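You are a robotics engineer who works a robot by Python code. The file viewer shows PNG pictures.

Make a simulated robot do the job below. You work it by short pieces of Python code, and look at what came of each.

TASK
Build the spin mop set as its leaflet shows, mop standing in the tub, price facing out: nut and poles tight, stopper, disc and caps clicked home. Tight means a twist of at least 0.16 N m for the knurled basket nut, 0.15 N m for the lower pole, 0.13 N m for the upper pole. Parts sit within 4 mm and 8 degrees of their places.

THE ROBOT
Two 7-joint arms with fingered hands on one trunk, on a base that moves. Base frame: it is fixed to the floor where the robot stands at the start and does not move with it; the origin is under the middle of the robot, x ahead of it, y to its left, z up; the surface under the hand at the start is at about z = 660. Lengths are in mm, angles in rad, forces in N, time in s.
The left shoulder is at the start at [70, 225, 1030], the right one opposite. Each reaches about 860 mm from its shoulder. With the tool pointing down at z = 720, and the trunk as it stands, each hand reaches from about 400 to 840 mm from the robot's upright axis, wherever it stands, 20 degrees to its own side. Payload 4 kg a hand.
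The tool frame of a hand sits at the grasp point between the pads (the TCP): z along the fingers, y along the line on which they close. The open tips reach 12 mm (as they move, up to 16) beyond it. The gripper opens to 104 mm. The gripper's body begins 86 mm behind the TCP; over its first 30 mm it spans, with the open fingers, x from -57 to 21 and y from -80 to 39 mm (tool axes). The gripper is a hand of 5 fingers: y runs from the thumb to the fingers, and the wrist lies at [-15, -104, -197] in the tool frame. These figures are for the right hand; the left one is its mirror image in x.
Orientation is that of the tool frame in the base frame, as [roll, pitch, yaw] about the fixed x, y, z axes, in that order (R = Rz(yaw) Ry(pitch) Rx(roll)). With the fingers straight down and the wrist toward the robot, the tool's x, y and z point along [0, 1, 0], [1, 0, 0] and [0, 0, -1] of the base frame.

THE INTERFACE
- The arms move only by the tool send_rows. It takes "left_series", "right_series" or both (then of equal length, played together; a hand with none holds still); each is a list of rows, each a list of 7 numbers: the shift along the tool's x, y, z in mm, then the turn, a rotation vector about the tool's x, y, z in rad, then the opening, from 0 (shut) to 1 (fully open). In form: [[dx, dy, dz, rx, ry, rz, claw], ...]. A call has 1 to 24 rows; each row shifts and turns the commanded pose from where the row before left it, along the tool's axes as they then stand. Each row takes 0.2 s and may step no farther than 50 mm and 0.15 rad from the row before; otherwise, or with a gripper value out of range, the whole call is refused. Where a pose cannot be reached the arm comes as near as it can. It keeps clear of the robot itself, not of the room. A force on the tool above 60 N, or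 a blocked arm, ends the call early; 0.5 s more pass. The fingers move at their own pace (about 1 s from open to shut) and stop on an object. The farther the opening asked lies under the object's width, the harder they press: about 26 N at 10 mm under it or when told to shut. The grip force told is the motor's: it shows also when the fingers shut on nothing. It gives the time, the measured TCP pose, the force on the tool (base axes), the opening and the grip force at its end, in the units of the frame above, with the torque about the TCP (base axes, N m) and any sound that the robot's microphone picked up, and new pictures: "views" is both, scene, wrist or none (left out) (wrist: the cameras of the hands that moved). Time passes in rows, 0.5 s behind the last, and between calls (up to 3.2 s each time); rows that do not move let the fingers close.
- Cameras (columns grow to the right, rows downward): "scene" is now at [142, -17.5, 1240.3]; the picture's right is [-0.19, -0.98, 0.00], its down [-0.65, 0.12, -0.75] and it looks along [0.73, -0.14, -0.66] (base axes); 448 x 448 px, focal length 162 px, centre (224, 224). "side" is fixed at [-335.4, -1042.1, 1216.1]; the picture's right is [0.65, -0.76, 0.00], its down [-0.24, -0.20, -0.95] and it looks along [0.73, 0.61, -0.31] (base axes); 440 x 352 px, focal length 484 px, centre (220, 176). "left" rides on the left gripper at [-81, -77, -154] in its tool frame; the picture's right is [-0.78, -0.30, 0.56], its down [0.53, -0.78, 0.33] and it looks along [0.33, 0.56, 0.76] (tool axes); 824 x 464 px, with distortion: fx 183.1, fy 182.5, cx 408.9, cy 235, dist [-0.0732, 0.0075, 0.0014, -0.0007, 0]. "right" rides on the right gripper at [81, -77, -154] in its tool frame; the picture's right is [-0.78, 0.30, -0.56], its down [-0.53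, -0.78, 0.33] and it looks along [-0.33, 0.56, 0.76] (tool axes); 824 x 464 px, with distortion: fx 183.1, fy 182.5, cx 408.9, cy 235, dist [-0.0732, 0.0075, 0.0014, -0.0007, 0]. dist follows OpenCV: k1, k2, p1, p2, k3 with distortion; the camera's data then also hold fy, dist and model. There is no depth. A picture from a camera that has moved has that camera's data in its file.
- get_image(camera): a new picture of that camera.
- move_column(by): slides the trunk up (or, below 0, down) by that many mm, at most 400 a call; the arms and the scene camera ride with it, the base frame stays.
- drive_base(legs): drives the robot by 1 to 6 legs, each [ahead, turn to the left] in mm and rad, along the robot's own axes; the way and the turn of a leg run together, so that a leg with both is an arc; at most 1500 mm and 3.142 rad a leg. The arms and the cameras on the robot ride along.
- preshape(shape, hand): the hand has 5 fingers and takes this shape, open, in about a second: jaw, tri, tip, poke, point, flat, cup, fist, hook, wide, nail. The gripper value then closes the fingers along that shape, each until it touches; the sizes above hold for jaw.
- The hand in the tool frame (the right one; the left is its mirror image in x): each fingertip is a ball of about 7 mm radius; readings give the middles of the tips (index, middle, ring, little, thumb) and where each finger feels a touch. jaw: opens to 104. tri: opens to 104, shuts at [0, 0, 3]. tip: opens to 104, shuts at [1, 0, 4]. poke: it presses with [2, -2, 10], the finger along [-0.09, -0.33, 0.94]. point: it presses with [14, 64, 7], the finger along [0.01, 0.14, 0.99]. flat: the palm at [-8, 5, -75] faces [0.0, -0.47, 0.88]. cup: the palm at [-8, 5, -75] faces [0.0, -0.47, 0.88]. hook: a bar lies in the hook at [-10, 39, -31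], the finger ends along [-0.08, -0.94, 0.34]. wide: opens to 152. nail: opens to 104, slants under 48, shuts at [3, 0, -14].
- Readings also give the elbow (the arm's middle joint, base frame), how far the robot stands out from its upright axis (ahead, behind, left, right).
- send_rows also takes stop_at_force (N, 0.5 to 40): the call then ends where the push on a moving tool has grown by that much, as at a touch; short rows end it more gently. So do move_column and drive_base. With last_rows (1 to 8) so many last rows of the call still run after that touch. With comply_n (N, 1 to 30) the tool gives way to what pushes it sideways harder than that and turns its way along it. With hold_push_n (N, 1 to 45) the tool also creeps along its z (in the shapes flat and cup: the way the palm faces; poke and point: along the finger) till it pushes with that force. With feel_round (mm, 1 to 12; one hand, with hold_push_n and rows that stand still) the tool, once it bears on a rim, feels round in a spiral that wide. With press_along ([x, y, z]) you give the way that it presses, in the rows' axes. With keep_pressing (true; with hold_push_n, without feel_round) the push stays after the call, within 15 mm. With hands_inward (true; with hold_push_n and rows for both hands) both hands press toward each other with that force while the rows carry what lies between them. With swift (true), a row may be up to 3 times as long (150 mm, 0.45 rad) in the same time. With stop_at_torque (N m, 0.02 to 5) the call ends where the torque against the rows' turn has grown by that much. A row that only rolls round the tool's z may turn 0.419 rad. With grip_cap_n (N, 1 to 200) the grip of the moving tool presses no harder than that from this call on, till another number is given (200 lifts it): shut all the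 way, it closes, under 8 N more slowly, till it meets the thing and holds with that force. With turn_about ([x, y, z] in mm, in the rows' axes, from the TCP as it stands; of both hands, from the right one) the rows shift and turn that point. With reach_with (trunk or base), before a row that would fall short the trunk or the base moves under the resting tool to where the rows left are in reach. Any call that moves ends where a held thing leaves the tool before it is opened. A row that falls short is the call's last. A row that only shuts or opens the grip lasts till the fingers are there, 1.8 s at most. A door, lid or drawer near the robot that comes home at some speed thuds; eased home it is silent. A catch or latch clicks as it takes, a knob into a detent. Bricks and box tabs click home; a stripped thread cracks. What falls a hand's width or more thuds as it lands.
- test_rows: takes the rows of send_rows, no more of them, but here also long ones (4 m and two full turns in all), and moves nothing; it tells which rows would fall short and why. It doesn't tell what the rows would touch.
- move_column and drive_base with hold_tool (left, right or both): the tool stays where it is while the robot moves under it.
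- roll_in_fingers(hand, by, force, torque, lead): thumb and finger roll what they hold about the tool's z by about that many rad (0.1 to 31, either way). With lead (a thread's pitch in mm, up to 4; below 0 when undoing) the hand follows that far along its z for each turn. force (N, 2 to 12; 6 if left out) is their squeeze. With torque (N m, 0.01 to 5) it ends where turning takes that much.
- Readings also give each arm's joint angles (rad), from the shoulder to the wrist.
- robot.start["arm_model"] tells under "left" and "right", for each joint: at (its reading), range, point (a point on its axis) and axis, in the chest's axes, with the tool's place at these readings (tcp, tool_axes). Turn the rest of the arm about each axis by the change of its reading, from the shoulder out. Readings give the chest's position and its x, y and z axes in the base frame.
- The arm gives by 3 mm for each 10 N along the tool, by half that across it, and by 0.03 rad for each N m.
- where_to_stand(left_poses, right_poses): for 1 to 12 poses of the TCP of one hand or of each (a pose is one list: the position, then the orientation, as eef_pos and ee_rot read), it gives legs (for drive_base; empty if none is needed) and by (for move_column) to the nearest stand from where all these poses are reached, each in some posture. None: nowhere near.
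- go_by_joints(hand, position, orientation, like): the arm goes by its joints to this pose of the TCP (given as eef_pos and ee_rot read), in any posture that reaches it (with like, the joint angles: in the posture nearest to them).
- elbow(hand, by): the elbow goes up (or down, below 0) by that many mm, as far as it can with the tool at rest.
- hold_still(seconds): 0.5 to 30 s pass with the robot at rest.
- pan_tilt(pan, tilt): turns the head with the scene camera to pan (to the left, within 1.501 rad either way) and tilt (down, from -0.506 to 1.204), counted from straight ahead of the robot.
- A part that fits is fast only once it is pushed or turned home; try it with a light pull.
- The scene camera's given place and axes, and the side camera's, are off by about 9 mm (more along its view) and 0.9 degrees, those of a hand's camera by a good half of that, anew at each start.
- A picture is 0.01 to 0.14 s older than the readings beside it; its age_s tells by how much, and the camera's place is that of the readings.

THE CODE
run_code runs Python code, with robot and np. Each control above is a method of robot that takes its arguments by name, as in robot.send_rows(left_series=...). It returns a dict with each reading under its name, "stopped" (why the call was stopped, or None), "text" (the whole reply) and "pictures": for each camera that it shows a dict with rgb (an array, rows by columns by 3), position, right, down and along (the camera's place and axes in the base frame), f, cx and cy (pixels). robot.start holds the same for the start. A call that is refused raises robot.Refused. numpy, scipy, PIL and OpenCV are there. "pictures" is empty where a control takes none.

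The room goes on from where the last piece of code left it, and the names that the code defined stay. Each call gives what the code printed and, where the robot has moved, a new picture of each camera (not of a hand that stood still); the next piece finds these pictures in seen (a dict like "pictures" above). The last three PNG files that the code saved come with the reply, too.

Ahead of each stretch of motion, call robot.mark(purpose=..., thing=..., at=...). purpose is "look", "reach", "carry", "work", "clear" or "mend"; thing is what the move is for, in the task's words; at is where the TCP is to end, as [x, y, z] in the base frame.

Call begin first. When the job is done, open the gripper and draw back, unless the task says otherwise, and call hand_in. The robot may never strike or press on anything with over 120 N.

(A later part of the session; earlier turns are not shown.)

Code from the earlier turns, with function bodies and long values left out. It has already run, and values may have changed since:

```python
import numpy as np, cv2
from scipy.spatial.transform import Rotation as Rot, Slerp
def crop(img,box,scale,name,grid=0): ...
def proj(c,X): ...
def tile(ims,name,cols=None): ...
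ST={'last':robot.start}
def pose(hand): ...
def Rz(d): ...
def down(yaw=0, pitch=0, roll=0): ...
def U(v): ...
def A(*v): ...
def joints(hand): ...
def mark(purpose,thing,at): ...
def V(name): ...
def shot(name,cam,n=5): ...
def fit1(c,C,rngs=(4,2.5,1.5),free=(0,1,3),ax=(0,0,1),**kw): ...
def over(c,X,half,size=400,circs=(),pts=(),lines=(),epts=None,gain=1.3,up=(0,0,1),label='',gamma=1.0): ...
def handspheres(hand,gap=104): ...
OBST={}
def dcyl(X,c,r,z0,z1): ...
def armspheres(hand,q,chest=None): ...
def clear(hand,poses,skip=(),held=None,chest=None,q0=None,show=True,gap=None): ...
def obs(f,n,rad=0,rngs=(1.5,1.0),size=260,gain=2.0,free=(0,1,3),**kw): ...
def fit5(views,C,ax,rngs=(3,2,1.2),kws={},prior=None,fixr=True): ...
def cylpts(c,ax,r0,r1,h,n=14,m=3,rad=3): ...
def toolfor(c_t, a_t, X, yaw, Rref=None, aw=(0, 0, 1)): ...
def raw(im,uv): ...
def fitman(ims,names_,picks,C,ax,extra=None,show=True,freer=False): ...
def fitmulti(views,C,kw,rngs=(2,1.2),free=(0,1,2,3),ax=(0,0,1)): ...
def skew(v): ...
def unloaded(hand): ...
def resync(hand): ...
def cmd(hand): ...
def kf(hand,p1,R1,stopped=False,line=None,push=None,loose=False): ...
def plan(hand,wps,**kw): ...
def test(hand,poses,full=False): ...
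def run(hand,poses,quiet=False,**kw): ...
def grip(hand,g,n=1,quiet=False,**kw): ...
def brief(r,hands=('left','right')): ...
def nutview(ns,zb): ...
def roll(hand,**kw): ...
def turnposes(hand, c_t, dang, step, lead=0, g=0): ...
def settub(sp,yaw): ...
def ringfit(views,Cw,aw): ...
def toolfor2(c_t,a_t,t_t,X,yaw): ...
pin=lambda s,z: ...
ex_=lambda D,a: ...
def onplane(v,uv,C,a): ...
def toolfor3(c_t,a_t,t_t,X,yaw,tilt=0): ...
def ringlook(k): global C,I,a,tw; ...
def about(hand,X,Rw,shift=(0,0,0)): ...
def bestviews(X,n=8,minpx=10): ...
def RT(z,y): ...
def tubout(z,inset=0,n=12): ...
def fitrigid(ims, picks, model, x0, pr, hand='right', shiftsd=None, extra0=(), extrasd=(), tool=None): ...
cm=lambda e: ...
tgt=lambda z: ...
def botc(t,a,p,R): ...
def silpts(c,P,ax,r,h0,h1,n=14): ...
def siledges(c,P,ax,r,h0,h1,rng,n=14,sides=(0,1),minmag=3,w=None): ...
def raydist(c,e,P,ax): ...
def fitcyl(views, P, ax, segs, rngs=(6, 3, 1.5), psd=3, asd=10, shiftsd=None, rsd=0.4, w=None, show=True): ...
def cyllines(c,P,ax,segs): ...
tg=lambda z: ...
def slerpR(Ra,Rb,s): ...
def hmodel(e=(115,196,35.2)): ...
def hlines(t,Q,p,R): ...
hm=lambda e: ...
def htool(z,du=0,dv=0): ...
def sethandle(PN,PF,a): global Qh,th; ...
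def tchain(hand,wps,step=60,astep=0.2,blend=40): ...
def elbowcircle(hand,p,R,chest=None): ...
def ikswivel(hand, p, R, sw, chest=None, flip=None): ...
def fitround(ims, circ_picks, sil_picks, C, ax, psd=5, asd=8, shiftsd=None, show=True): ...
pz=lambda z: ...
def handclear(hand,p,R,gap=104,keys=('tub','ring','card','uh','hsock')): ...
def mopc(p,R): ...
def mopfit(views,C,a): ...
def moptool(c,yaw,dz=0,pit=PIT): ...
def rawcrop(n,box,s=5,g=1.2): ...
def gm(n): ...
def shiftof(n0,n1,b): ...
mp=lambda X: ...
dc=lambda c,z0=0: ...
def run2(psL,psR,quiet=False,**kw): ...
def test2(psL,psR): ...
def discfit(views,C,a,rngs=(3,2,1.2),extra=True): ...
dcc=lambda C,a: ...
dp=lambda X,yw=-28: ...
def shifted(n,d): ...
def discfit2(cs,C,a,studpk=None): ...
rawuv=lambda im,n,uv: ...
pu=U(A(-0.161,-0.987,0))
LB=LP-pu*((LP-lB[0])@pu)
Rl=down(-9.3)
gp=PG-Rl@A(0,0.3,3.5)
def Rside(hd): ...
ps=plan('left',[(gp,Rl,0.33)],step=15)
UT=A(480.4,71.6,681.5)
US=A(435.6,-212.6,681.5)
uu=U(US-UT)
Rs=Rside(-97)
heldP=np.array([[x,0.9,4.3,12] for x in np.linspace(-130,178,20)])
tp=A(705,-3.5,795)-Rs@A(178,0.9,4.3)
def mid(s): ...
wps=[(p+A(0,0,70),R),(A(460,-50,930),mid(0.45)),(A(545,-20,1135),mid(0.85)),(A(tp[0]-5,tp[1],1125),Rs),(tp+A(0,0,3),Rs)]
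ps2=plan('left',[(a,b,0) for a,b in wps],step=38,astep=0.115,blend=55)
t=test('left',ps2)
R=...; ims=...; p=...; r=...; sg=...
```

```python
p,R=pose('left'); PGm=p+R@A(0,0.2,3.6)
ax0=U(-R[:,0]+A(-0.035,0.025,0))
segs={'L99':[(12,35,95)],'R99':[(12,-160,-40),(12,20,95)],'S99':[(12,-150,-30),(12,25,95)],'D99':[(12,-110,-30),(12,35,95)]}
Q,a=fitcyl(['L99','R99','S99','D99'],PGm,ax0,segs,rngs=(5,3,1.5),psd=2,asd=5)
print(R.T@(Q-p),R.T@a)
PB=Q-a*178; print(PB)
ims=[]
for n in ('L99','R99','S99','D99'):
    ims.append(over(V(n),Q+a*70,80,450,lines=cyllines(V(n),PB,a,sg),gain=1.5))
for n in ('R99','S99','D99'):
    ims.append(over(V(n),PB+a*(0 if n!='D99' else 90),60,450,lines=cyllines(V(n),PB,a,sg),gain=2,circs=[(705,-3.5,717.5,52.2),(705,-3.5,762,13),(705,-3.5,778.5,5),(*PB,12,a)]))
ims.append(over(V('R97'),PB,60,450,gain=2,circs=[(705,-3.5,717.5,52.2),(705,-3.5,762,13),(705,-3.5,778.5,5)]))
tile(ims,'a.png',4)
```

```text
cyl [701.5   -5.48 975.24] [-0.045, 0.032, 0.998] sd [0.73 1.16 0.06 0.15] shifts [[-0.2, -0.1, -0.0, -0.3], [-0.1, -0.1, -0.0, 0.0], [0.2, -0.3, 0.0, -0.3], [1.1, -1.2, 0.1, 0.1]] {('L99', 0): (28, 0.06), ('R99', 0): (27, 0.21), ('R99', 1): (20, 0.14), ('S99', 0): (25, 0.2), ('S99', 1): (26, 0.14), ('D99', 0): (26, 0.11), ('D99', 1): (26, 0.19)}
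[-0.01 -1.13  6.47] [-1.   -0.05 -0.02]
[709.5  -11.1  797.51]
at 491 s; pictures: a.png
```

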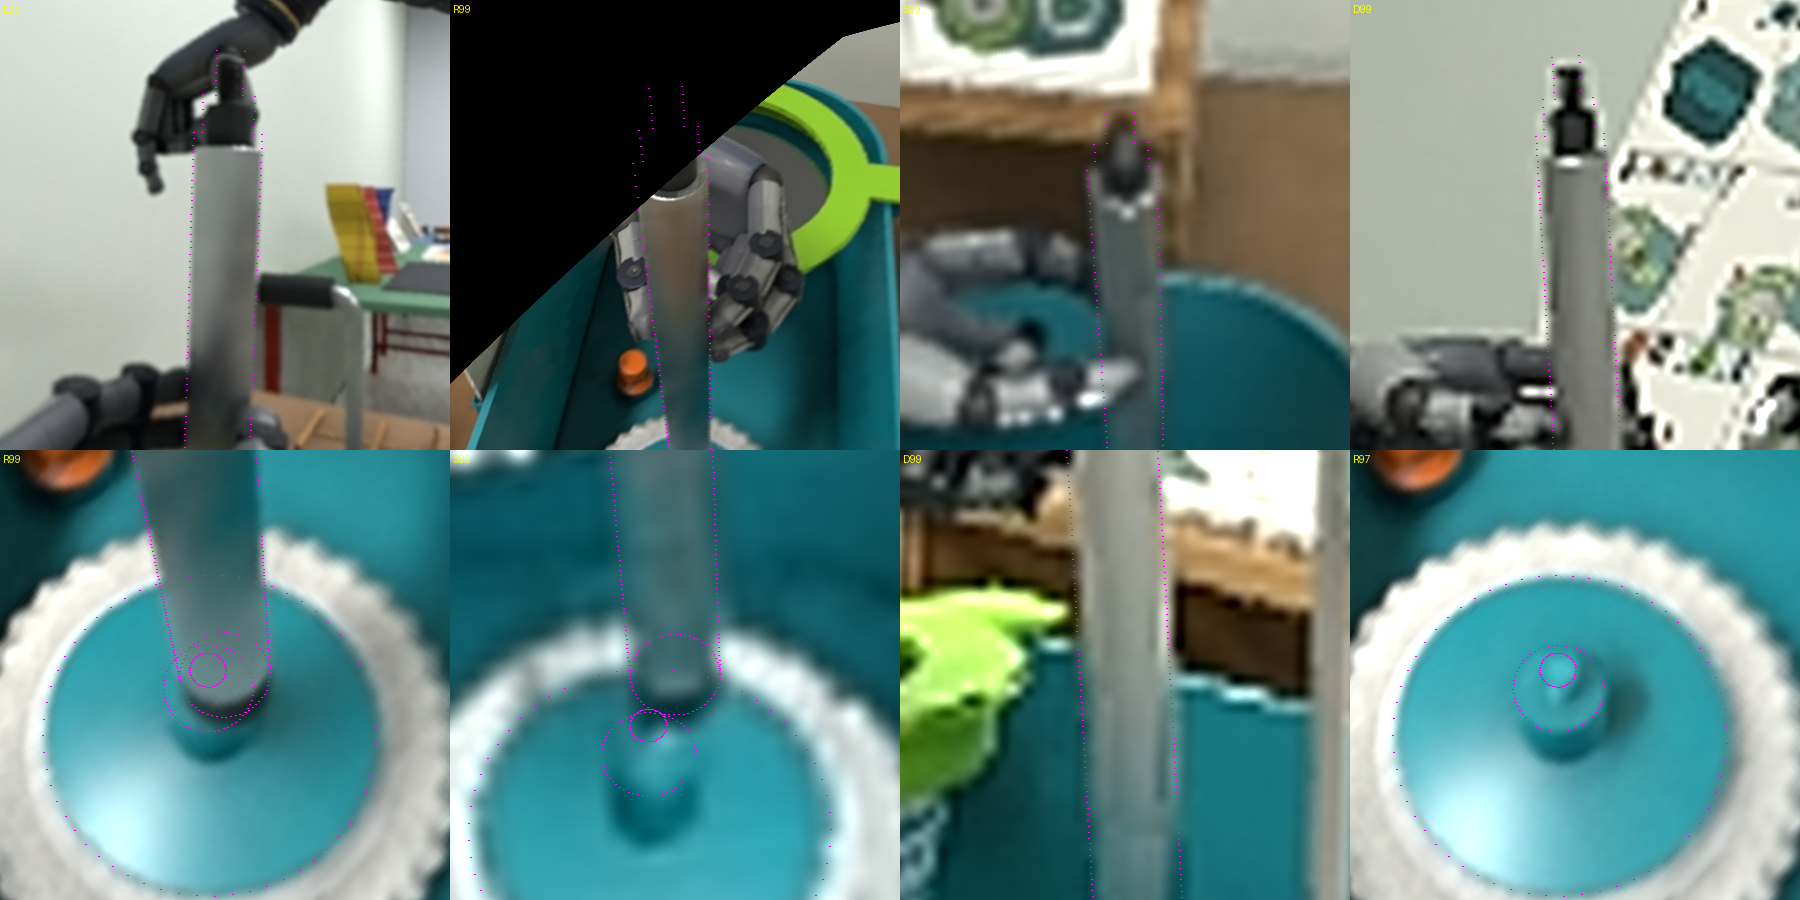

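```python
for n in ('R97','S97'):
    C,e,rm=fit1(V(n),[705,-3.5,717.5,52.2],free=(0,1,3)); print(n,C,len(e),rm)
    C,e,rm=fit1(V(n),[705,-3.5,717.5,52.2],free=(0,1,2)); print(n,C,len(e),rm)
print(V('R97')['position'],V('S97')['position'])
shot('R100','right',8); shot('S100','scene',8); shot('L100','left',8)
ims=[over(V(n),A(705,-3.5,768),30,600,gain=2.2,circs=[(705,-3.5,762,13),(705,-3.5,778.5,5)]) for n in ('R97','S97')]
ims.append(over(V('L100'),Q+a*105,30,600,gain=1.8,lines=cyllines(V('L100'),PB,a,sg),circs=[(*(PB+a*280),12,a),(*(PB+a*275),12,a)]))
ims+=[over(V(n),A(705,-3.5,780),30,600,gain=2.2,circs=[(*(PB-a*5),12,a),(*(PB+a*5),12,a)]) for n in ('R100','S100')]
ims.append(over(V('R100'),Q+a*95,30,600,gain=1.8,circs=[(*(PB+a*280),12,a),(*(PB+a*275),12,a)]))
tile(ims,'a.png',3)
```

```text
R97 [706.2   -3.95 717.5   52.73] 45 0.18136172993154517
R97 [706.2   -5.43 722.63  52.2 ] 45 0.175359321706435
S97 [706.54  -4.92 717.5   52.45] 55 0.14767007118912287
S97 [704.65  -4.78 721.27  52.2 ] 55 0.14767006956493556
[ 705.5  -150.72 1225.76] [ 308.95   23.56 1509.19]
at 491 s; pictures: a.png
```

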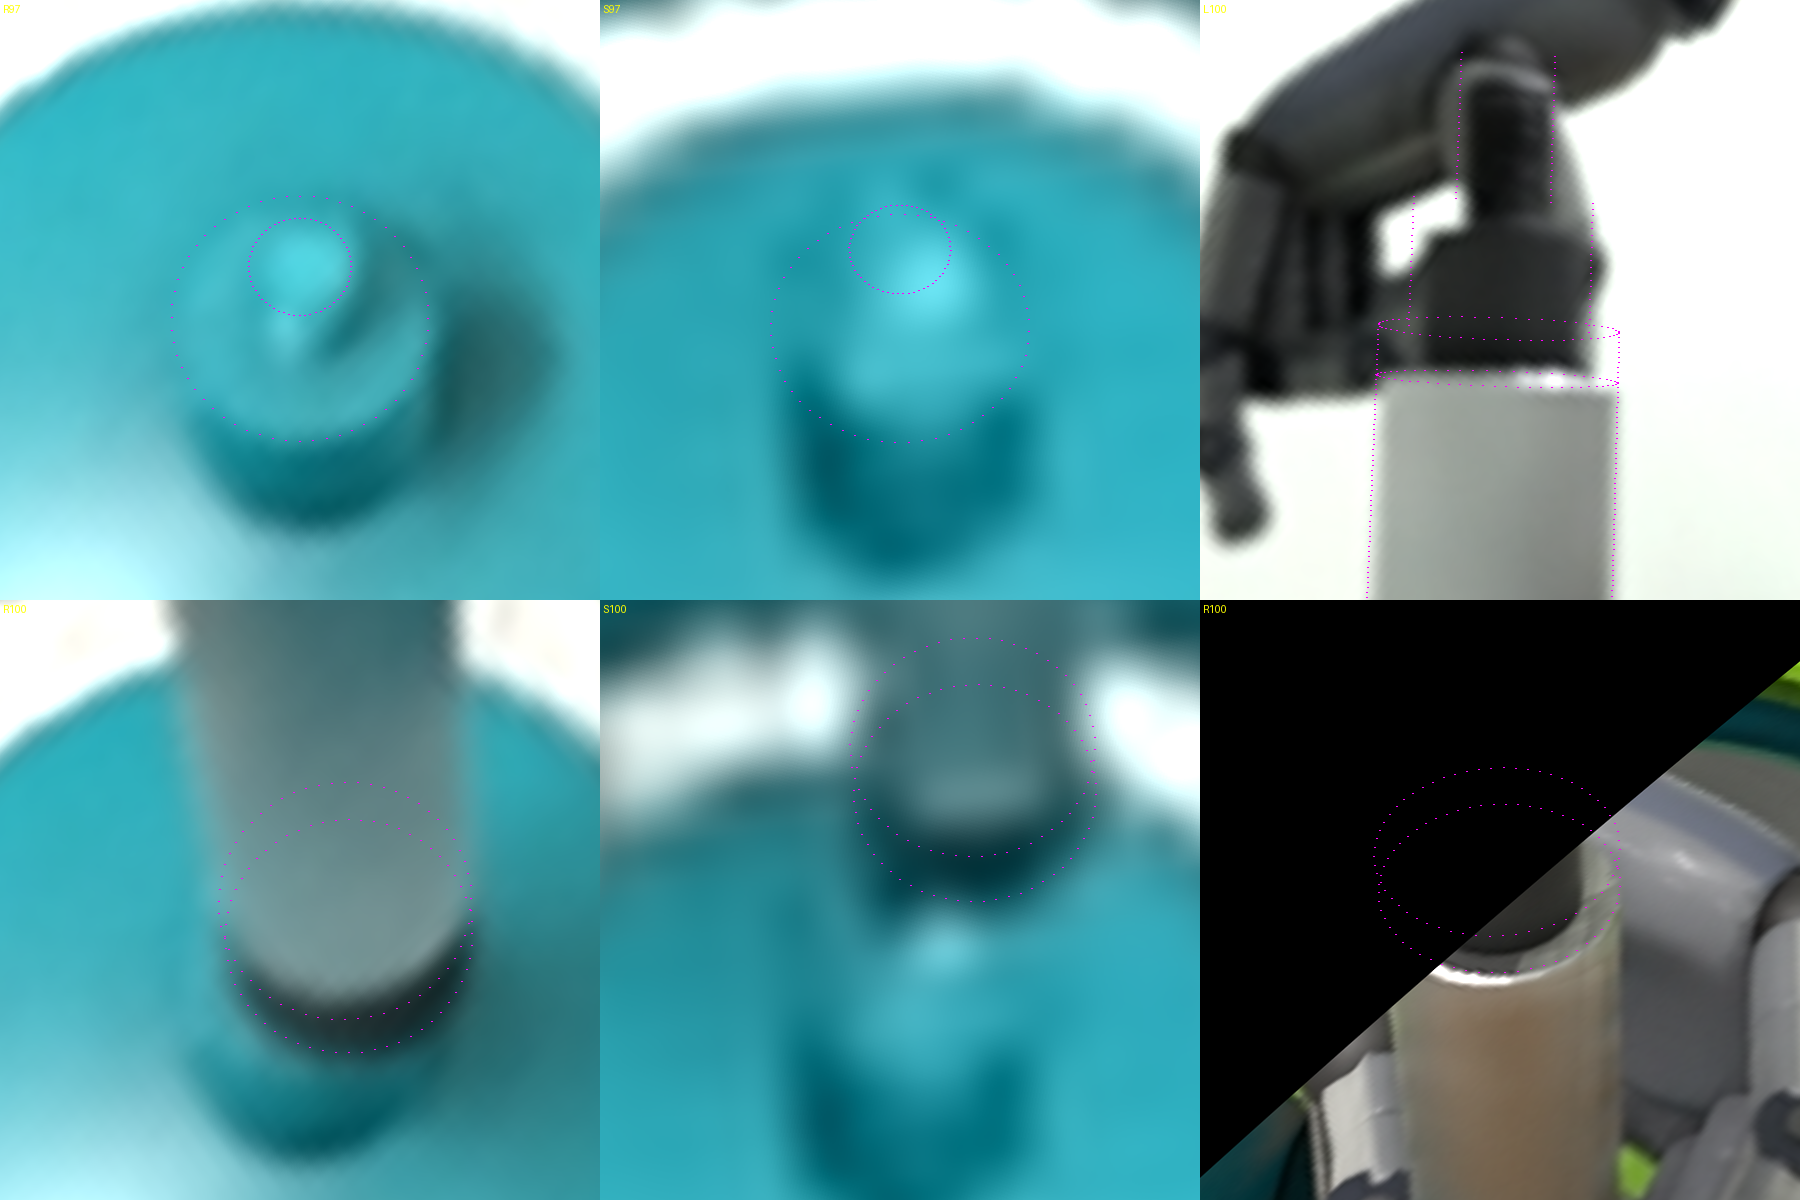

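```python
MH=A(705.9,-4.6,0)
p,R=pose('left'); pc,Rc=cmd('left')
Bw=Q-a*183.3
# apply the correction measured on the true pose to the commanded pose
def corr(hand,Bw,a,Bt,at=(0,0,1),yaw=0):
    p,R=pose(hand); pc,Rc=cmd(hand); w=np.cross(a,U(at)); s=np.linalg.norm(w)
    D=Rz(yaw)@(Rot.from_rotvec(w/s*np.arctan2(s,a@U(at))).as_matrix() if s>1e-9 else np.eye(3))
    pn=np.array(Bt)+D@(p-Bw); return pc+(pn-p),D@Rc
b_t=R.T@(Bw-p); a_t=R.T@a; print(b_t,a_t)
pn,Rn=corr('left',Bw,a,MH+A(0,0,782.5))
ps=plan('left',[(pn,Rn,0)],n=4)
print(pn,test('left',ps))
mark('carry','lower pole',pn)
r=run('left',ps)
def polemeas(k,b_t,a_t,views='LRSD',segs=None,show=True):
    names=[]
    for ch,cam in (('L','left'),('R','right'),('S','scene'),('D','side')):
        if ch in views: shot(ch+str(k),cam,6); names.append(ch+str(k))
    p,R=pose('left'); B=p+R@b_t; ax=R@a_t
    S={'L':[(12,35,90)],'R':[(12,-160,-40),(12,20,90)],'S':[(12,-160,-30),(12,25,90)],'D':[(12,-95,-30),(12,35,90)]} if segs is None else segs
    Q,a=fitcyl(names,B+ax*183.3,ax,{n:S[n[0]] for n in names},rngs=(3,2,1.5),psd=2,asd=3,show=show)
    return Q,a
Q,a=polemeas(101,b_t,a_t); Bw=Q-a*183.3; print('foot',Bw)
ims=[over(V(n),A(706,-4.6,778),30,600,gain=2.2,circs=[(*Bw,12,a),(706,-4.6,762,13)]) for n in ('R101','S101')]
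ims.append(over(V('L101'),Q+a*100,30,600,gain=1.8,circs=[(*(Bw+a*280),12,a)]))
tile(ims,'a.png',3)
```

```text
[183.05   7.46  10.2 ] [-1.   -0.05 -0.02]
[708.85   1.98 966.59] every row is in reach
  | left joints allow a turn about the tool's z of: [0.698, -1.92]
left p [708.9, 0.8, 966.5] z [-0.123, -0.992, -0.026] yaw -7.0 F [0.6, 0.2, 0.1] T [0.01, 0.02, 0.0] gap 15.0 gf 26.2
    q [0.553, 0.127, -0.822, 1.079, 2.168, -0.686, -0.162] t 492.0 chest z 1299.4 touch [[-8.7, 10.5, 3.9], [8.8, 12.1, 5.9], None, None, [0.6, -12.6, 3.1]]
    cmd [708.87   1.6  966.59]
cyl [706.88  -6.18 966.39] [-0.003, -0.003, 1.0] sd [0.67 1.15 0.06 0.15] shifts [[-0.1, -0.1, -0.0, -0.2], [0.0, -0.0, -0.0, -0.1], [-0.3, 0.6, 0.0, 0.2], [0.2, -0.2, -0.0, -0.1]] {('L101', 0): (23, 0.04), ('R101', 0): (27, 0.32), ('R101', 1): (21, 0.15), ('S101', 0): (26, 0.21), ('S101', 1): (21, 0.19), ('D101', 0): (28, 0.19), ('D101', 1): (22, 0.2)}
foot [707.45  -5.65 783.09]
at 492 s; pictures: scene, left, side, a.png
```

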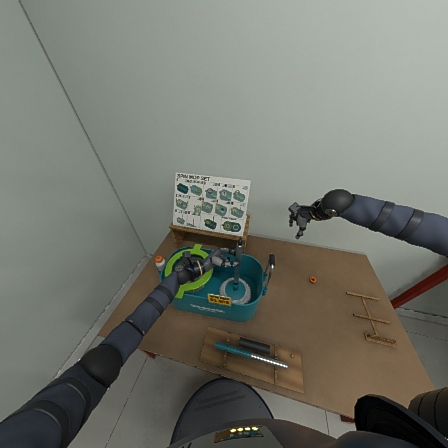

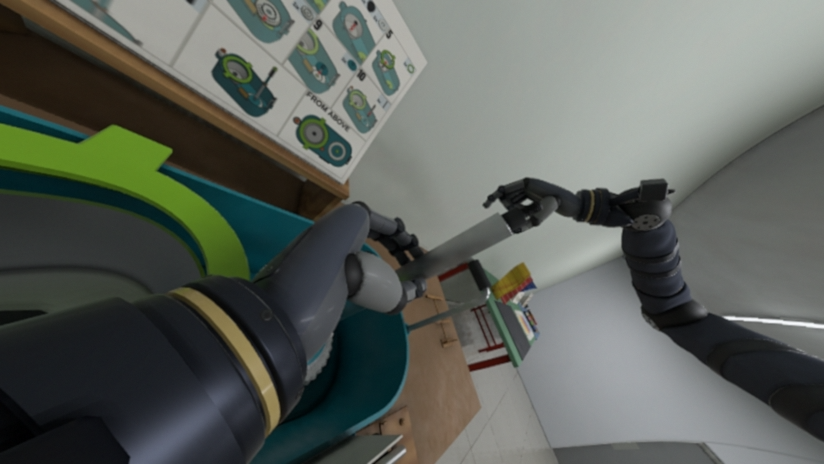

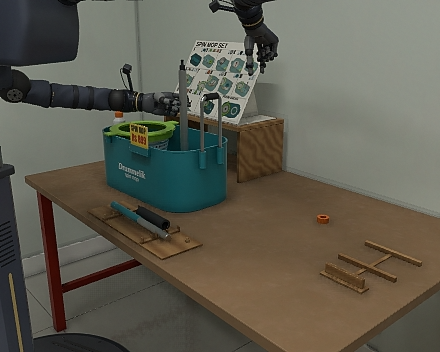

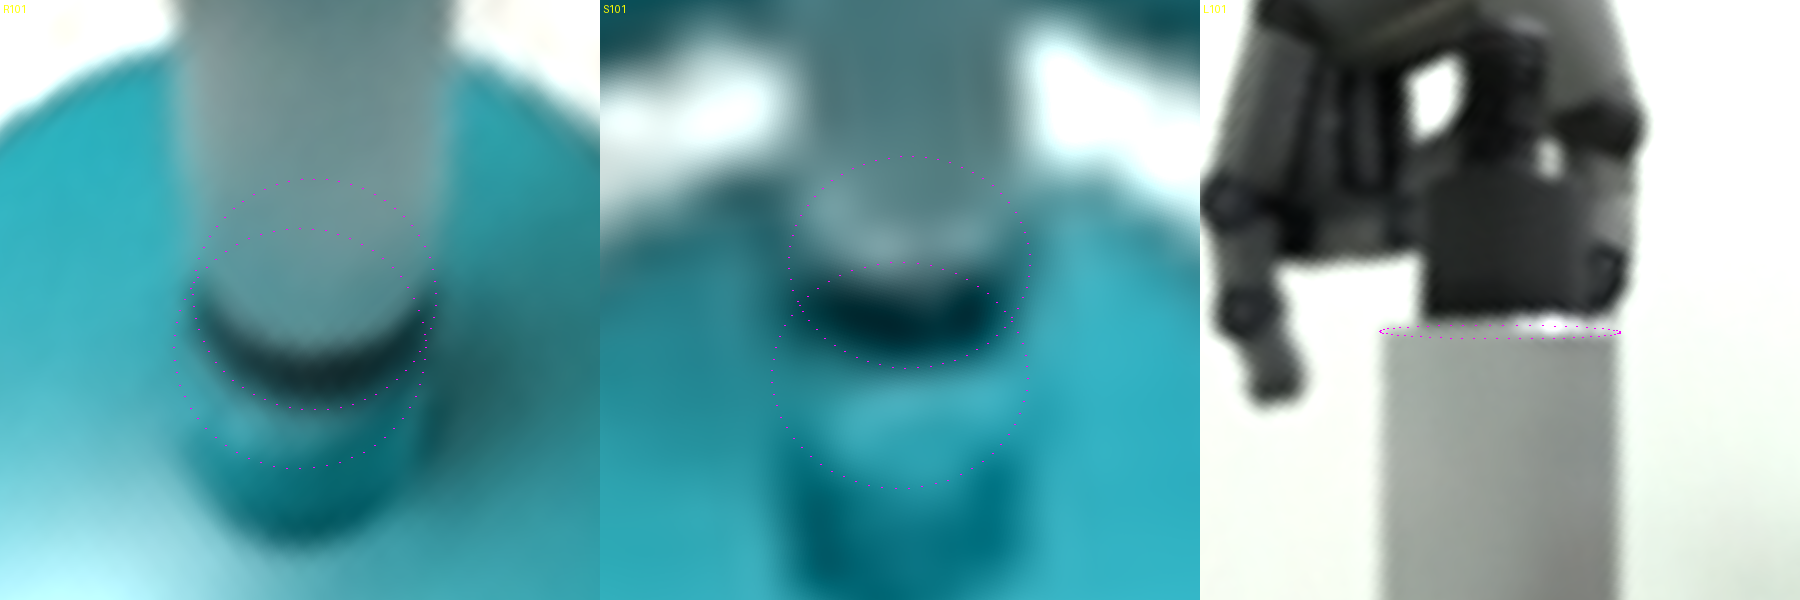

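```python
p0,R0=pose('left'); pc,Rc=cmd('left')
ps=[(pc+A(-1.0,0.4,-1.5),Rc,0)]+[(pc+A(-1.0,0.4,-1.5-1.5*i),Rc,0) for i in range(1,14)]
mark('carry','lower pole',ps[-1][0])
r=run('left',ps,stop_at_force=2.5)
p1,R1=pose('left'); print(p1-p0)
b_t=R0.T@(Bw-p0); a_t=R0.T@a
Q,a=polemeas(102,b_t,a_t); Bw=Q-a*183.3; print('foot',Bw)
ims=[over(V(n),A(706,-4.6,770),30,600,gain=2.2,circs=[(*Bw,12,a),(706,-4.6,762,13)]) for n in ('R102','S102')]
ims.append(over(V('L102'),Q+a*100,30,600,gain=1.8,circs=[(*(Bw+a*280),12,a)]))
tile(ims,'a.png',3)
```

```text
| left joints allow a turn about the tool's z of: [0.698, -1.92]
  | stopped in row 9 (left hand): the force on the tool changed by as much as was asked; the commanded pose now lies on the row's line, as far along as the tool got
left p [707.3, 2.0, 955.1] z [-0.122, -0.992, -0.024] yaw -6.9 F [0.3, -0.3, 0.2] T [-0.01, -0.1, -0.01] gap 15.4 gf 26.3
    q [0.543, 0.11, -0.801, 1.037, 2.173, -0.712, -0.206] t 494.4 chest z 1299.4 touch [[-9.8, 11.0, 4.0], [9.4, 11.7, 4.5], None, None, [-0.1, -12.3, 3.1]]
    cmd [707.57   2.02 955.1 ]
[ -1.6   1.2 -11.4]
cyl [705.64  -6.   955.  ] [0.001, -0.003, 1.0] sd [0.67 1.14 0.06 0.16] shifts [[-0.4, -0.2, 0.0, -0.2], [0.4, -0.1, -0.0, -0.0], [-0.2, 1.2, 0.0, 0.1], [0.0, 0.0, 0.0, -0.4]] {('L102', 0): (22, 0.04), ('R102', 0): (28, 0.32), ('R102', 1): (21, 0.17), ('S102', 0): (20, 0.17), ('S102', 1): (20, 0.15), ('D102', 0): (26, 0.11), ('D102', 1): (25, 0.3)}
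foot [705.37  -5.5  771.7 ]
at 494 s; pictures: scene, left, side, a.png
```

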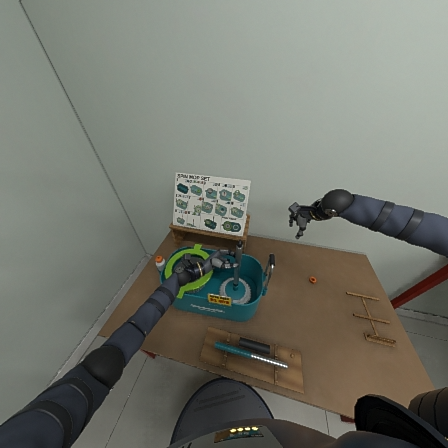

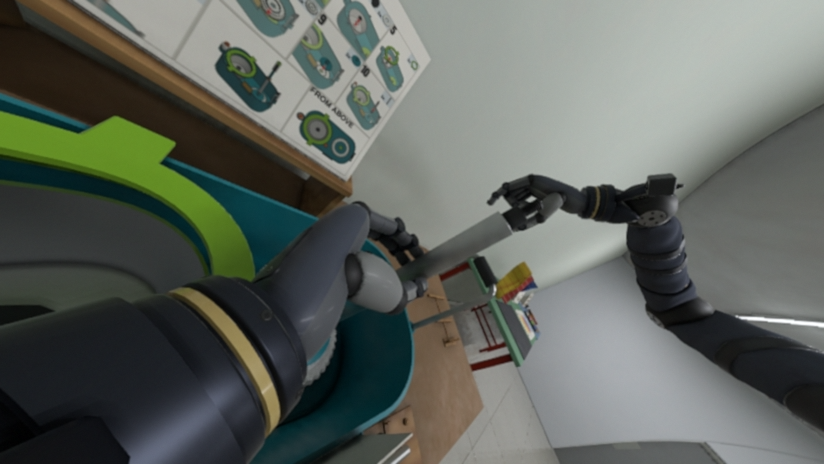

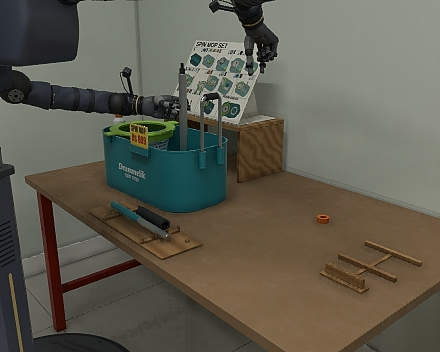

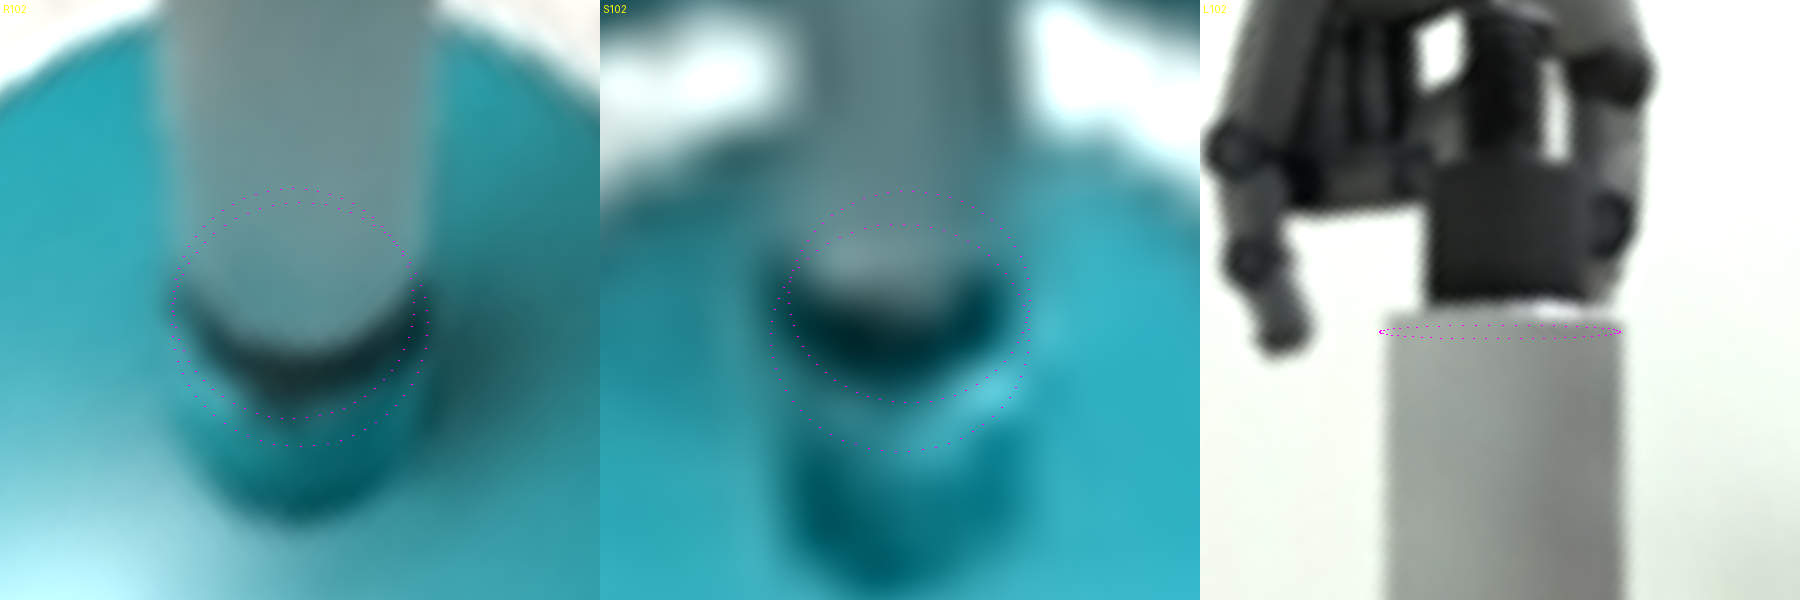

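```python
print(ST['last']['right_fingertips'], joints('right'))
PT=Bw+a*269+A(0,0,0.8); print(PT)
OBST['lpole']=lambda X: dcyl(X,(705.6,-5.5),12,760,1081)
def armobst(hand):
    q=joints(hand); p,R=pose(hand); H=handspheres(hand,26); H[:,:3]=H[:,:3]@R.T+p; S=np.r_[H,armspheres(hand,q)]
    return lambda X: (np.linalg.norm(X[:,None]-S[None,:,:3],axis=2)-S[None,:,3]).min(1)
OBST['larm']=armobst('left')
for yaw in (40,60,83):
    Rr=down(yaw); tp=PT-Rr@A(3,0,3.7)
    ps=plan('right',[(A(750,-110,1108),slerpR(cmd('right')[1],Rr,0.55),0.45),(tp+A(0,0,60),Rr,0.42),(tp,Rr,0.42)],step=35,blend=30)
    q=clear('right',ps); print(yaw,test('right',ps))
```

```text
[[-0.1, 33.1, 4.0], [-8.1, -4.2, -48.0], [-25.2, -7.1, -56.1], [-36.0, -7.4, -61.4], [-0.3, -32.5, 2.8]] [ 1.48  1.29 -1.56  1.9   1.04 -1.05  0.88]
[ 705.77   -6.23 1041.5 ]
n 9 ikerr 0.0 margin 0.47 qend [ 1.44  0.92 -1.59  2.03  0.98 -1.01  0.83] | hand-lpole 9@7#0
40 every row is in reach
n 10 ikerr 0.0 margin 0.54 qend [ 1.44  0.94 -1.58  1.93  1.29 -0.86  0.27] | hand-lpole 9@9#0
60 every row is in reach
n 13 ikerr 0.0 margin 0.59 qend [ 1.41  0.91 -1.53  1.77  1.7  -0.9  -0.42] | hand-lpole 8@11#0
83 every row is in reach
at 494 s; pictures: scene, side
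```

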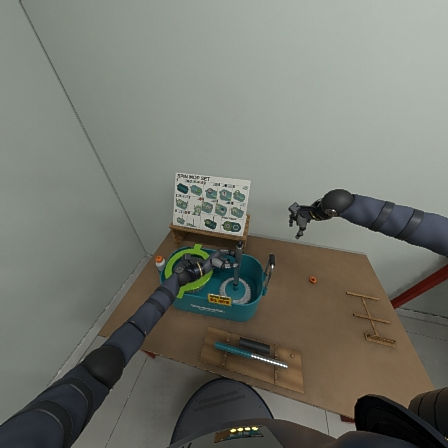

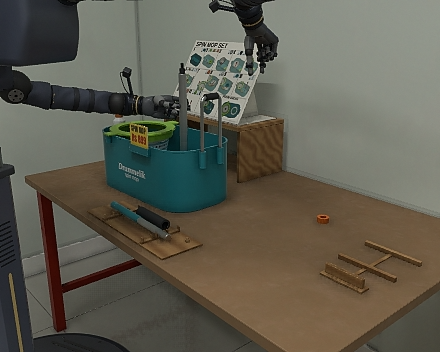

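```python
Rr=down(80); PT=A(705.8,-5.8,1045.5); tp=PT-Rr@A(0.3,0.2,3.6)
ps=plan('right',[(A(750,-110,1108),slerpR(cmd('right')[1],Rr,0.55),0.42),(tp+A(0,0,58),Rr,0.38),(tp+A(0,0,22),Rr,0.38)],step=35,blend=22)
q=clear('right',ps); print(test('right',ps))
mark('reach','lower pole',tp)
r=run('right',ps,quiet=True)
r=run('right',plan('right',[(tp,Rr,0.38)],n=3),stop_at_force=3)
print(r['right_fingertips'])
for ch,cam in (('L','left'),('R','right'),('D','side'),('S','scene')): shot(ch+'103',cam,5)
ims=[over(V(n),A(705.8,-5.8,1065),55,600,gain=1.8,gamma=0.8,lines=cyllines(V(n),Bw,a,sg)) for n in ('L103','R103','D103')]
tile(ims,'a.png',3)
```

```text
n 12 ikerr 0.0 margin 0.59 qend [ 1.46  0.92 -1.52  1.81  1.68 -0.93 -0.31] | hand-lpole 7@11#0
every row is in reach
  | right joints allow a turn about the tool's z of: [2.967, -2.793]
  | stopped in row 3 (right hand): the force on the tool changed by as much as was asked; the commanded pose now lies on the row's line, as far along as the tool got
right p [704.5, -8.3, 1060.2] z [-0.004, -0.002, -1.0] yaw 80.2 F [1.2, -1.4, 2.1] T [0.03, 0.0, -0.02] gap 41.7 gf 0.0
    q [1.44, 0.925, -1.522, 1.81, 1.674, -0.915, -0.318] t 498.6 chest z 1297.4 touch [None, [-3.8, 4.7, -25.9], None, None, None]
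    cmd [ 705.32   -6.89 1059.27]
[[0.9, 27.5, 4.1], [-8.1, -3.0, -46.9], [-24.3, -6.9, -54.4], [-36.0, -7.4, -61.4], [-1.1, -27.5, 2.9]]
at 499 s; pictures: scene, right, side, a.png
```

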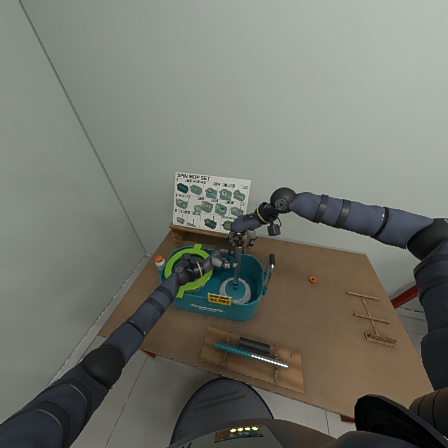

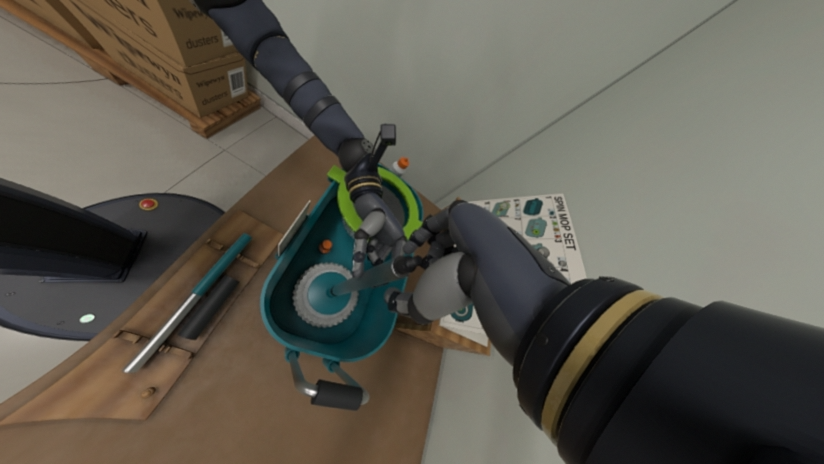

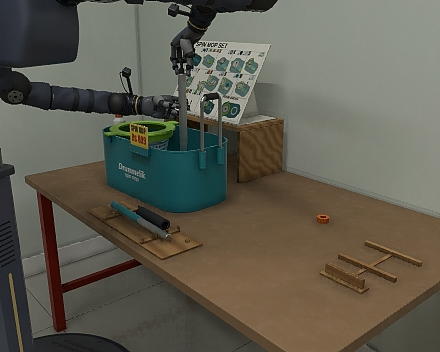

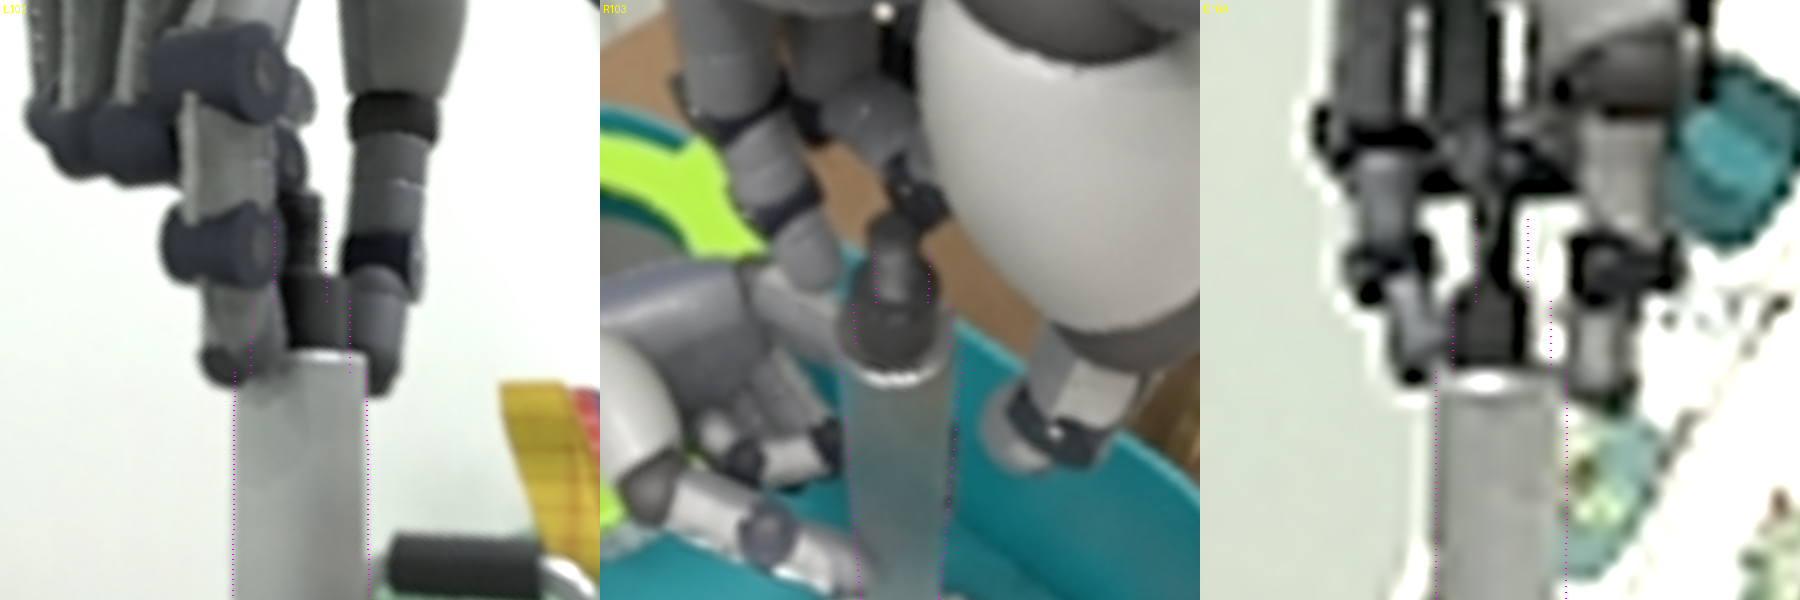

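```python
r=ST['last']; brief(r)
print(V('L101')['position'],V('L102')['position'],V('L103')['position'])
print(proj(V('L102'),Bw+a*280),proj(V('L103'),Bw+a*280))
ims=[crop(V(n)['rgb']*1.6,(470,180,560,260),6,None,10) for n in ('L101','L102','L103')]
ims+=[over(V(n),A(705.8,-5.8,1065),30,540,gain=1.5,gamma=0.8,circs=[(705.8,-5.8,1052,12)],lines=cyllines(V(n),Bw,a,sg)) for n in ('D101','D102','R103')]
tile(ims,'a.png',3)
```

```text
| right joints allow a turn about the tool's z of: [2.967, -2.793]
  | stopped in row 3 (right hand): the force on the tool changed by as much as was asked; the commanded pose now lies on the row's line, as far along as the tool got
left p [707.6, 2.5, 956.7] z [-0.122, -0.992, -0.024] yaw -6.9 F [-0.8, 0.4, 0.8] T [-0.02, -0.06, 0.01] gap 15.5 gf 25.9
    q [0.545, 0.117, -0.805, 1.049, 2.171, -0.709, -0.195] t 498.6 chest z 1297.4 touch [[-9.4, 11.0, 3.7], [9.3, 12.0, 5.1], None, None, [0.3, -12.2, 3.1]]
right p [704.5, -8.3, 1060.2] z [-0.004, -0.002, -1.0] yaw 80.2 F [1.2, -1.4, 2.1] T [0.03, 0.0, -0.02] gap 41.7 gf 0.0
    q [1.44, 0.925, -1.522, 1.81, 1.674, -0.915, -0.318] t 498.6 chest z 1297.4 touch [None, [-3.8, 4.7, -25.9], None, None, None]
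[ 656.26  163.26 1053.2 ] [ 654.29  164.32 1042.05] [ 655.23  164.69 1042.76]
[[503.02 222.55]] [[502.71 223.96]]
at 499 s; pictures: a.png
```

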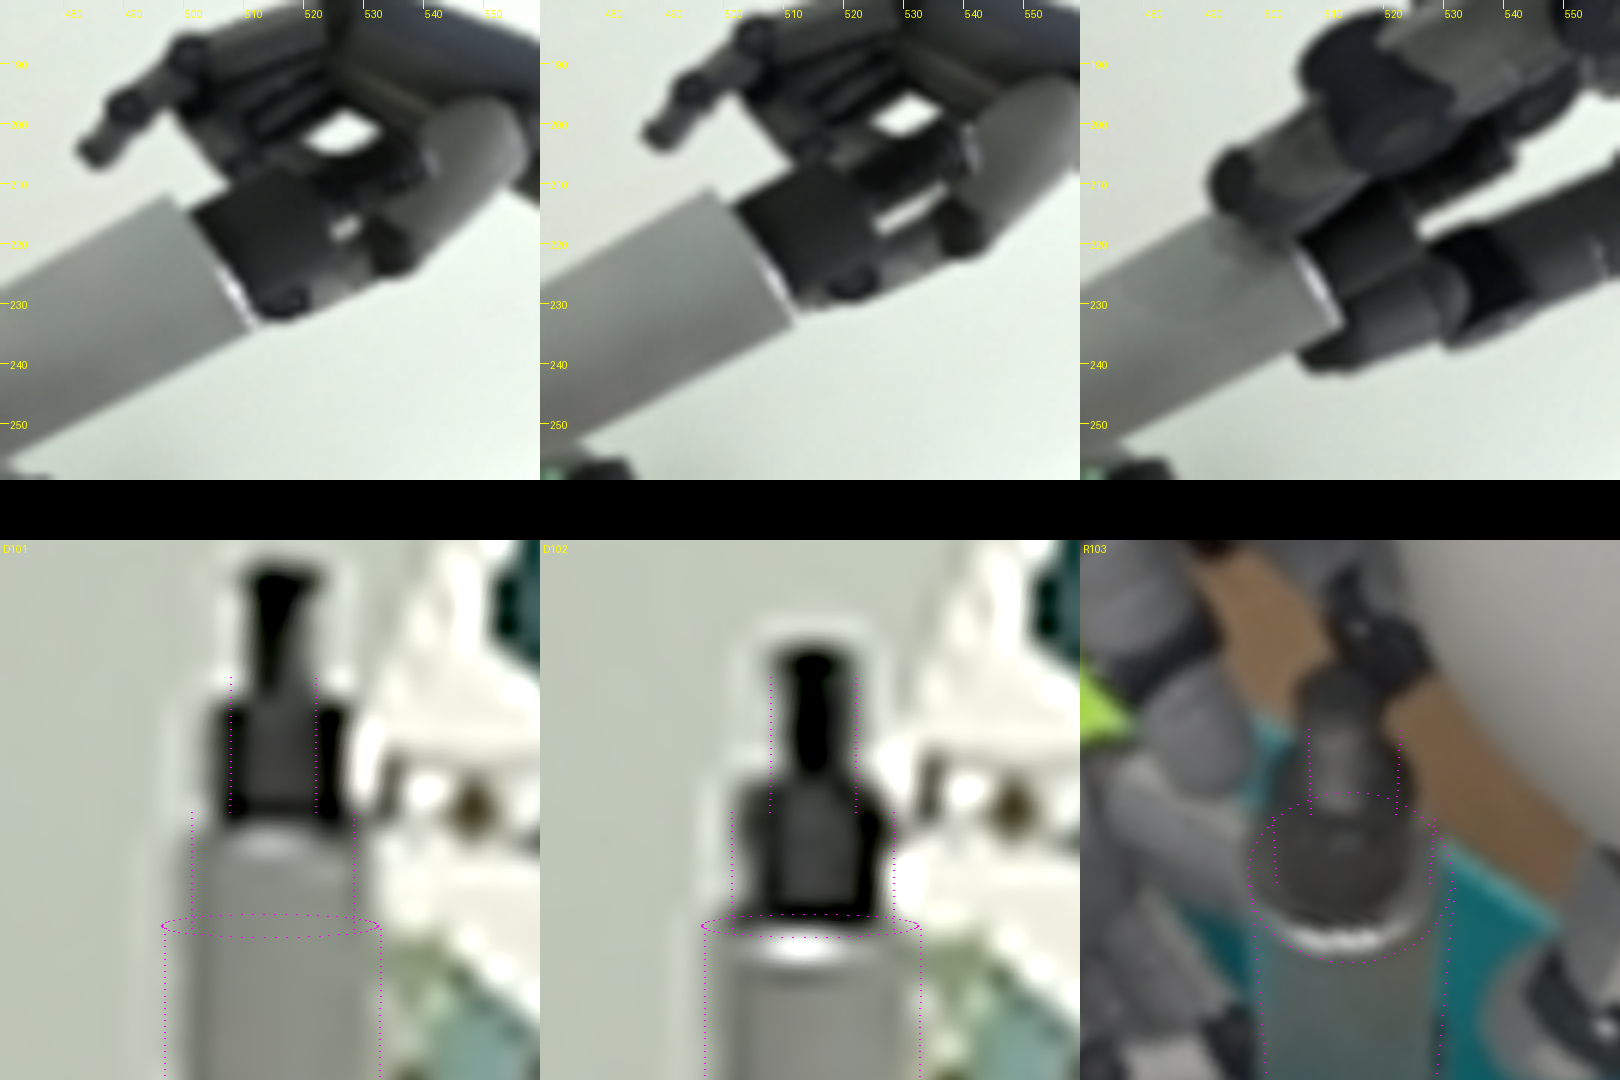

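```python
Qr,ar=fitcyl(['R103'],A(705.5,-5.5,1040),A(0,0,1),[(12,-60,8),(12,-250,-120)],rngs=(3,2,1.5),psd=3,asd=0.3)
pr,Rr_=pose('right'); print('axis in right tool',Rr_.T@(Qr+ar*20-pr))
Q2,a2=fitcyl(['R103','L103','D103','S103'],A(705.5,-5.5,1040),A(0,0,1),{'R103':[(12,-60,8),(12,-250,-120)],'L103':[(12,-50,0)],'D103':[(12,-50,0),(12,-180,-120)],'S103':[(12,-250,-120)]},rngs=(3,2,1.5),psd=3,asd=1)
C,e,rm=fit1(V('R103'),[705.5,-5.5,1054,12],free=(0,1),rngs=(2,1.5),a0=0,a1=360); print(C,rm,len(e))
im=over(V('R103'),A(705.8,-5.8,1060),30,700,gain=2.2,gamma=0.8,circs=[(*Q2[:2],1054,12),(*Q2[:2],1068,9),(*Q2[:2],1084,4.75)],lines=cyllines(V('R103'),Qr,ar,[(12,-60,14)]))
tile([im],'a.png')
```

```text
cyl [ 704.79   -5.36 1040.  ] [-0.003, 0.004, 1.0] sd [1.54 1.91 0.16 0.2 ] shifts [[-0.1, -0.0, -0.0, -0.1]] {('R103', 0): (28, 0.16), ('R103', 1): (27, 0.24)}
axis in right tool [0.28 3.02 0.19]
cyl [ 705.64   -4.72 1040.  ] [0.0, 0.006, 1.0] sd [0.59 0.78 0.16 0.21] shifts [[-0.0, -0.1, 0.0, 0.0], [0.0, -0.0, 0.0, -0.2], [-0.6, 0.5, -0.0, 0.0], [-0.2, 1.6, -0.0, 0.2]] {('R103', 0): (25, 0.2), ('R103', 1): (27, 0.26), ('L103', 0): (24, 0.09), ('D103', 0): (25, 0.2), ('D103', 1): (26, 0.1), ('S103', 0): (24, 0.18)}
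[ 707.67   -3.91 1054.     12.  ] 0.23247006133135217 33
at 499 s; pictures: a.png
```

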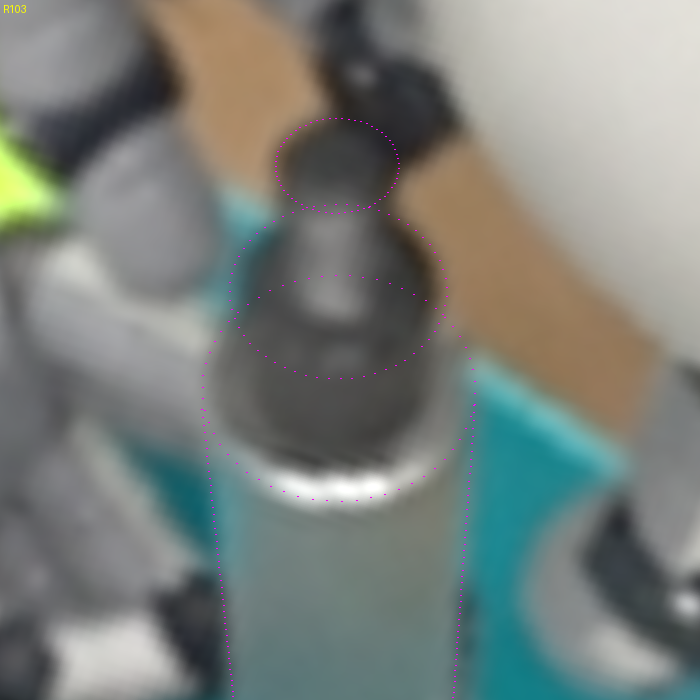

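```python
pc,Rc=cmd('right')
mark('reach','lower pole',pc+A(0.6,2.4,5))
r=run('right',[(pc+A(0.3,1.2,3.5),Rc,0.33),(pc+A(0.6,2.4,5),Rc,0.27)],quiet=True)
mark('work','lower pole',pc+A(0.6,2.4,5))
r=grip('right',0,1,grip_cap_n=10); print(r['right_fingertips'])
r=grip('left',0.265,1); print(r['left_fingertips']); brief(r,('right',))
for ch,cam in (('L','left'),('R','right')): shot(ch+'104',cam,5)
ims=[over(V(n),A(705.8,-5,1060),40,600,gain=1.8,gamma=0.8,circs=[(705.6,-4.7,1054,12)]) for n in ('L104','R104')]
tile(ims,'a.png',3)
```

```text
| right joints allow a turn about the tool's z of: [2.967, -2.793]
right p [705.8, -3.7, 1064.5] z [-0.004, 0.0, -1.0] yaw 80.2 F [-0.6, 1.3, 1.3] T [0.03, -0.02, 0.02] gap 12.2 gf 8.6
    q [1.447, 0.918, -1.518, 1.81, 1.674, -0.923, -0.309] t 500.8 chest z 1297.4 mean force [0.09, 0.42, 0.47] touch [[-0.3, 9.6, 5.3], None, None, None, [-1.2, -7.6, 2.9]]
    cmd [ 705.79   -4.06 1064.37]
[[1.3, 13.4, 3.7], [-8.4, -3.4, -50.9], [-25.4, -7.0, -60.0], [-35.9, -8.3, -66.2], [0.5, -12.7, 3.4]]
  | left joints allow a turn about the tool's z of: [0.698, -1.92]
left p [708.0, 2.5, 956.5] z [-0.122, -0.992, -0.024] yaw -6.9 F [-0.4, -1.0, -0.6] T [0.01, 0.02, -0.01] gap 27.3 gf 0.1
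    q [0.546, 0.117, -0.806, 1.049, 2.171, -0.705, -0.19] t 502.1 chest z 1297.4 mean force [-0.05, -0.12, -0.23]
    cmd [707.72   2.19 955.79]
[[-8.2, 19.9, 4.0], [9.2, 21.7, 4.2], [25.7, -5.7, -60.5], [36.9, -7.1, -65.4], [0.2, -21.7, 2.6]]
  | left joints allow a turn about the tool's z of: [0.698, -1.92]
right p [705.7, -3.8, 1064.4] z [-0.004, -0.002, -1.0] yaw 80.2 F [0.0, -0.5, -0.9] T [-0.01, 0.0, 0.01] gap 14.4 gf 4.5
    q [1.447, 0.918, -1.518, 1.81, 1.674, -0.923, -0.309] t 502.1 chest z 1297.4 mean force [-0.4, 0.77, 0.48] touch [[-0.8, 10.4, 5.0], None, None, None, [-1.7, -8.1, 2.4]]
at 502 s; pictures: scene, right, left, side, a.png
```

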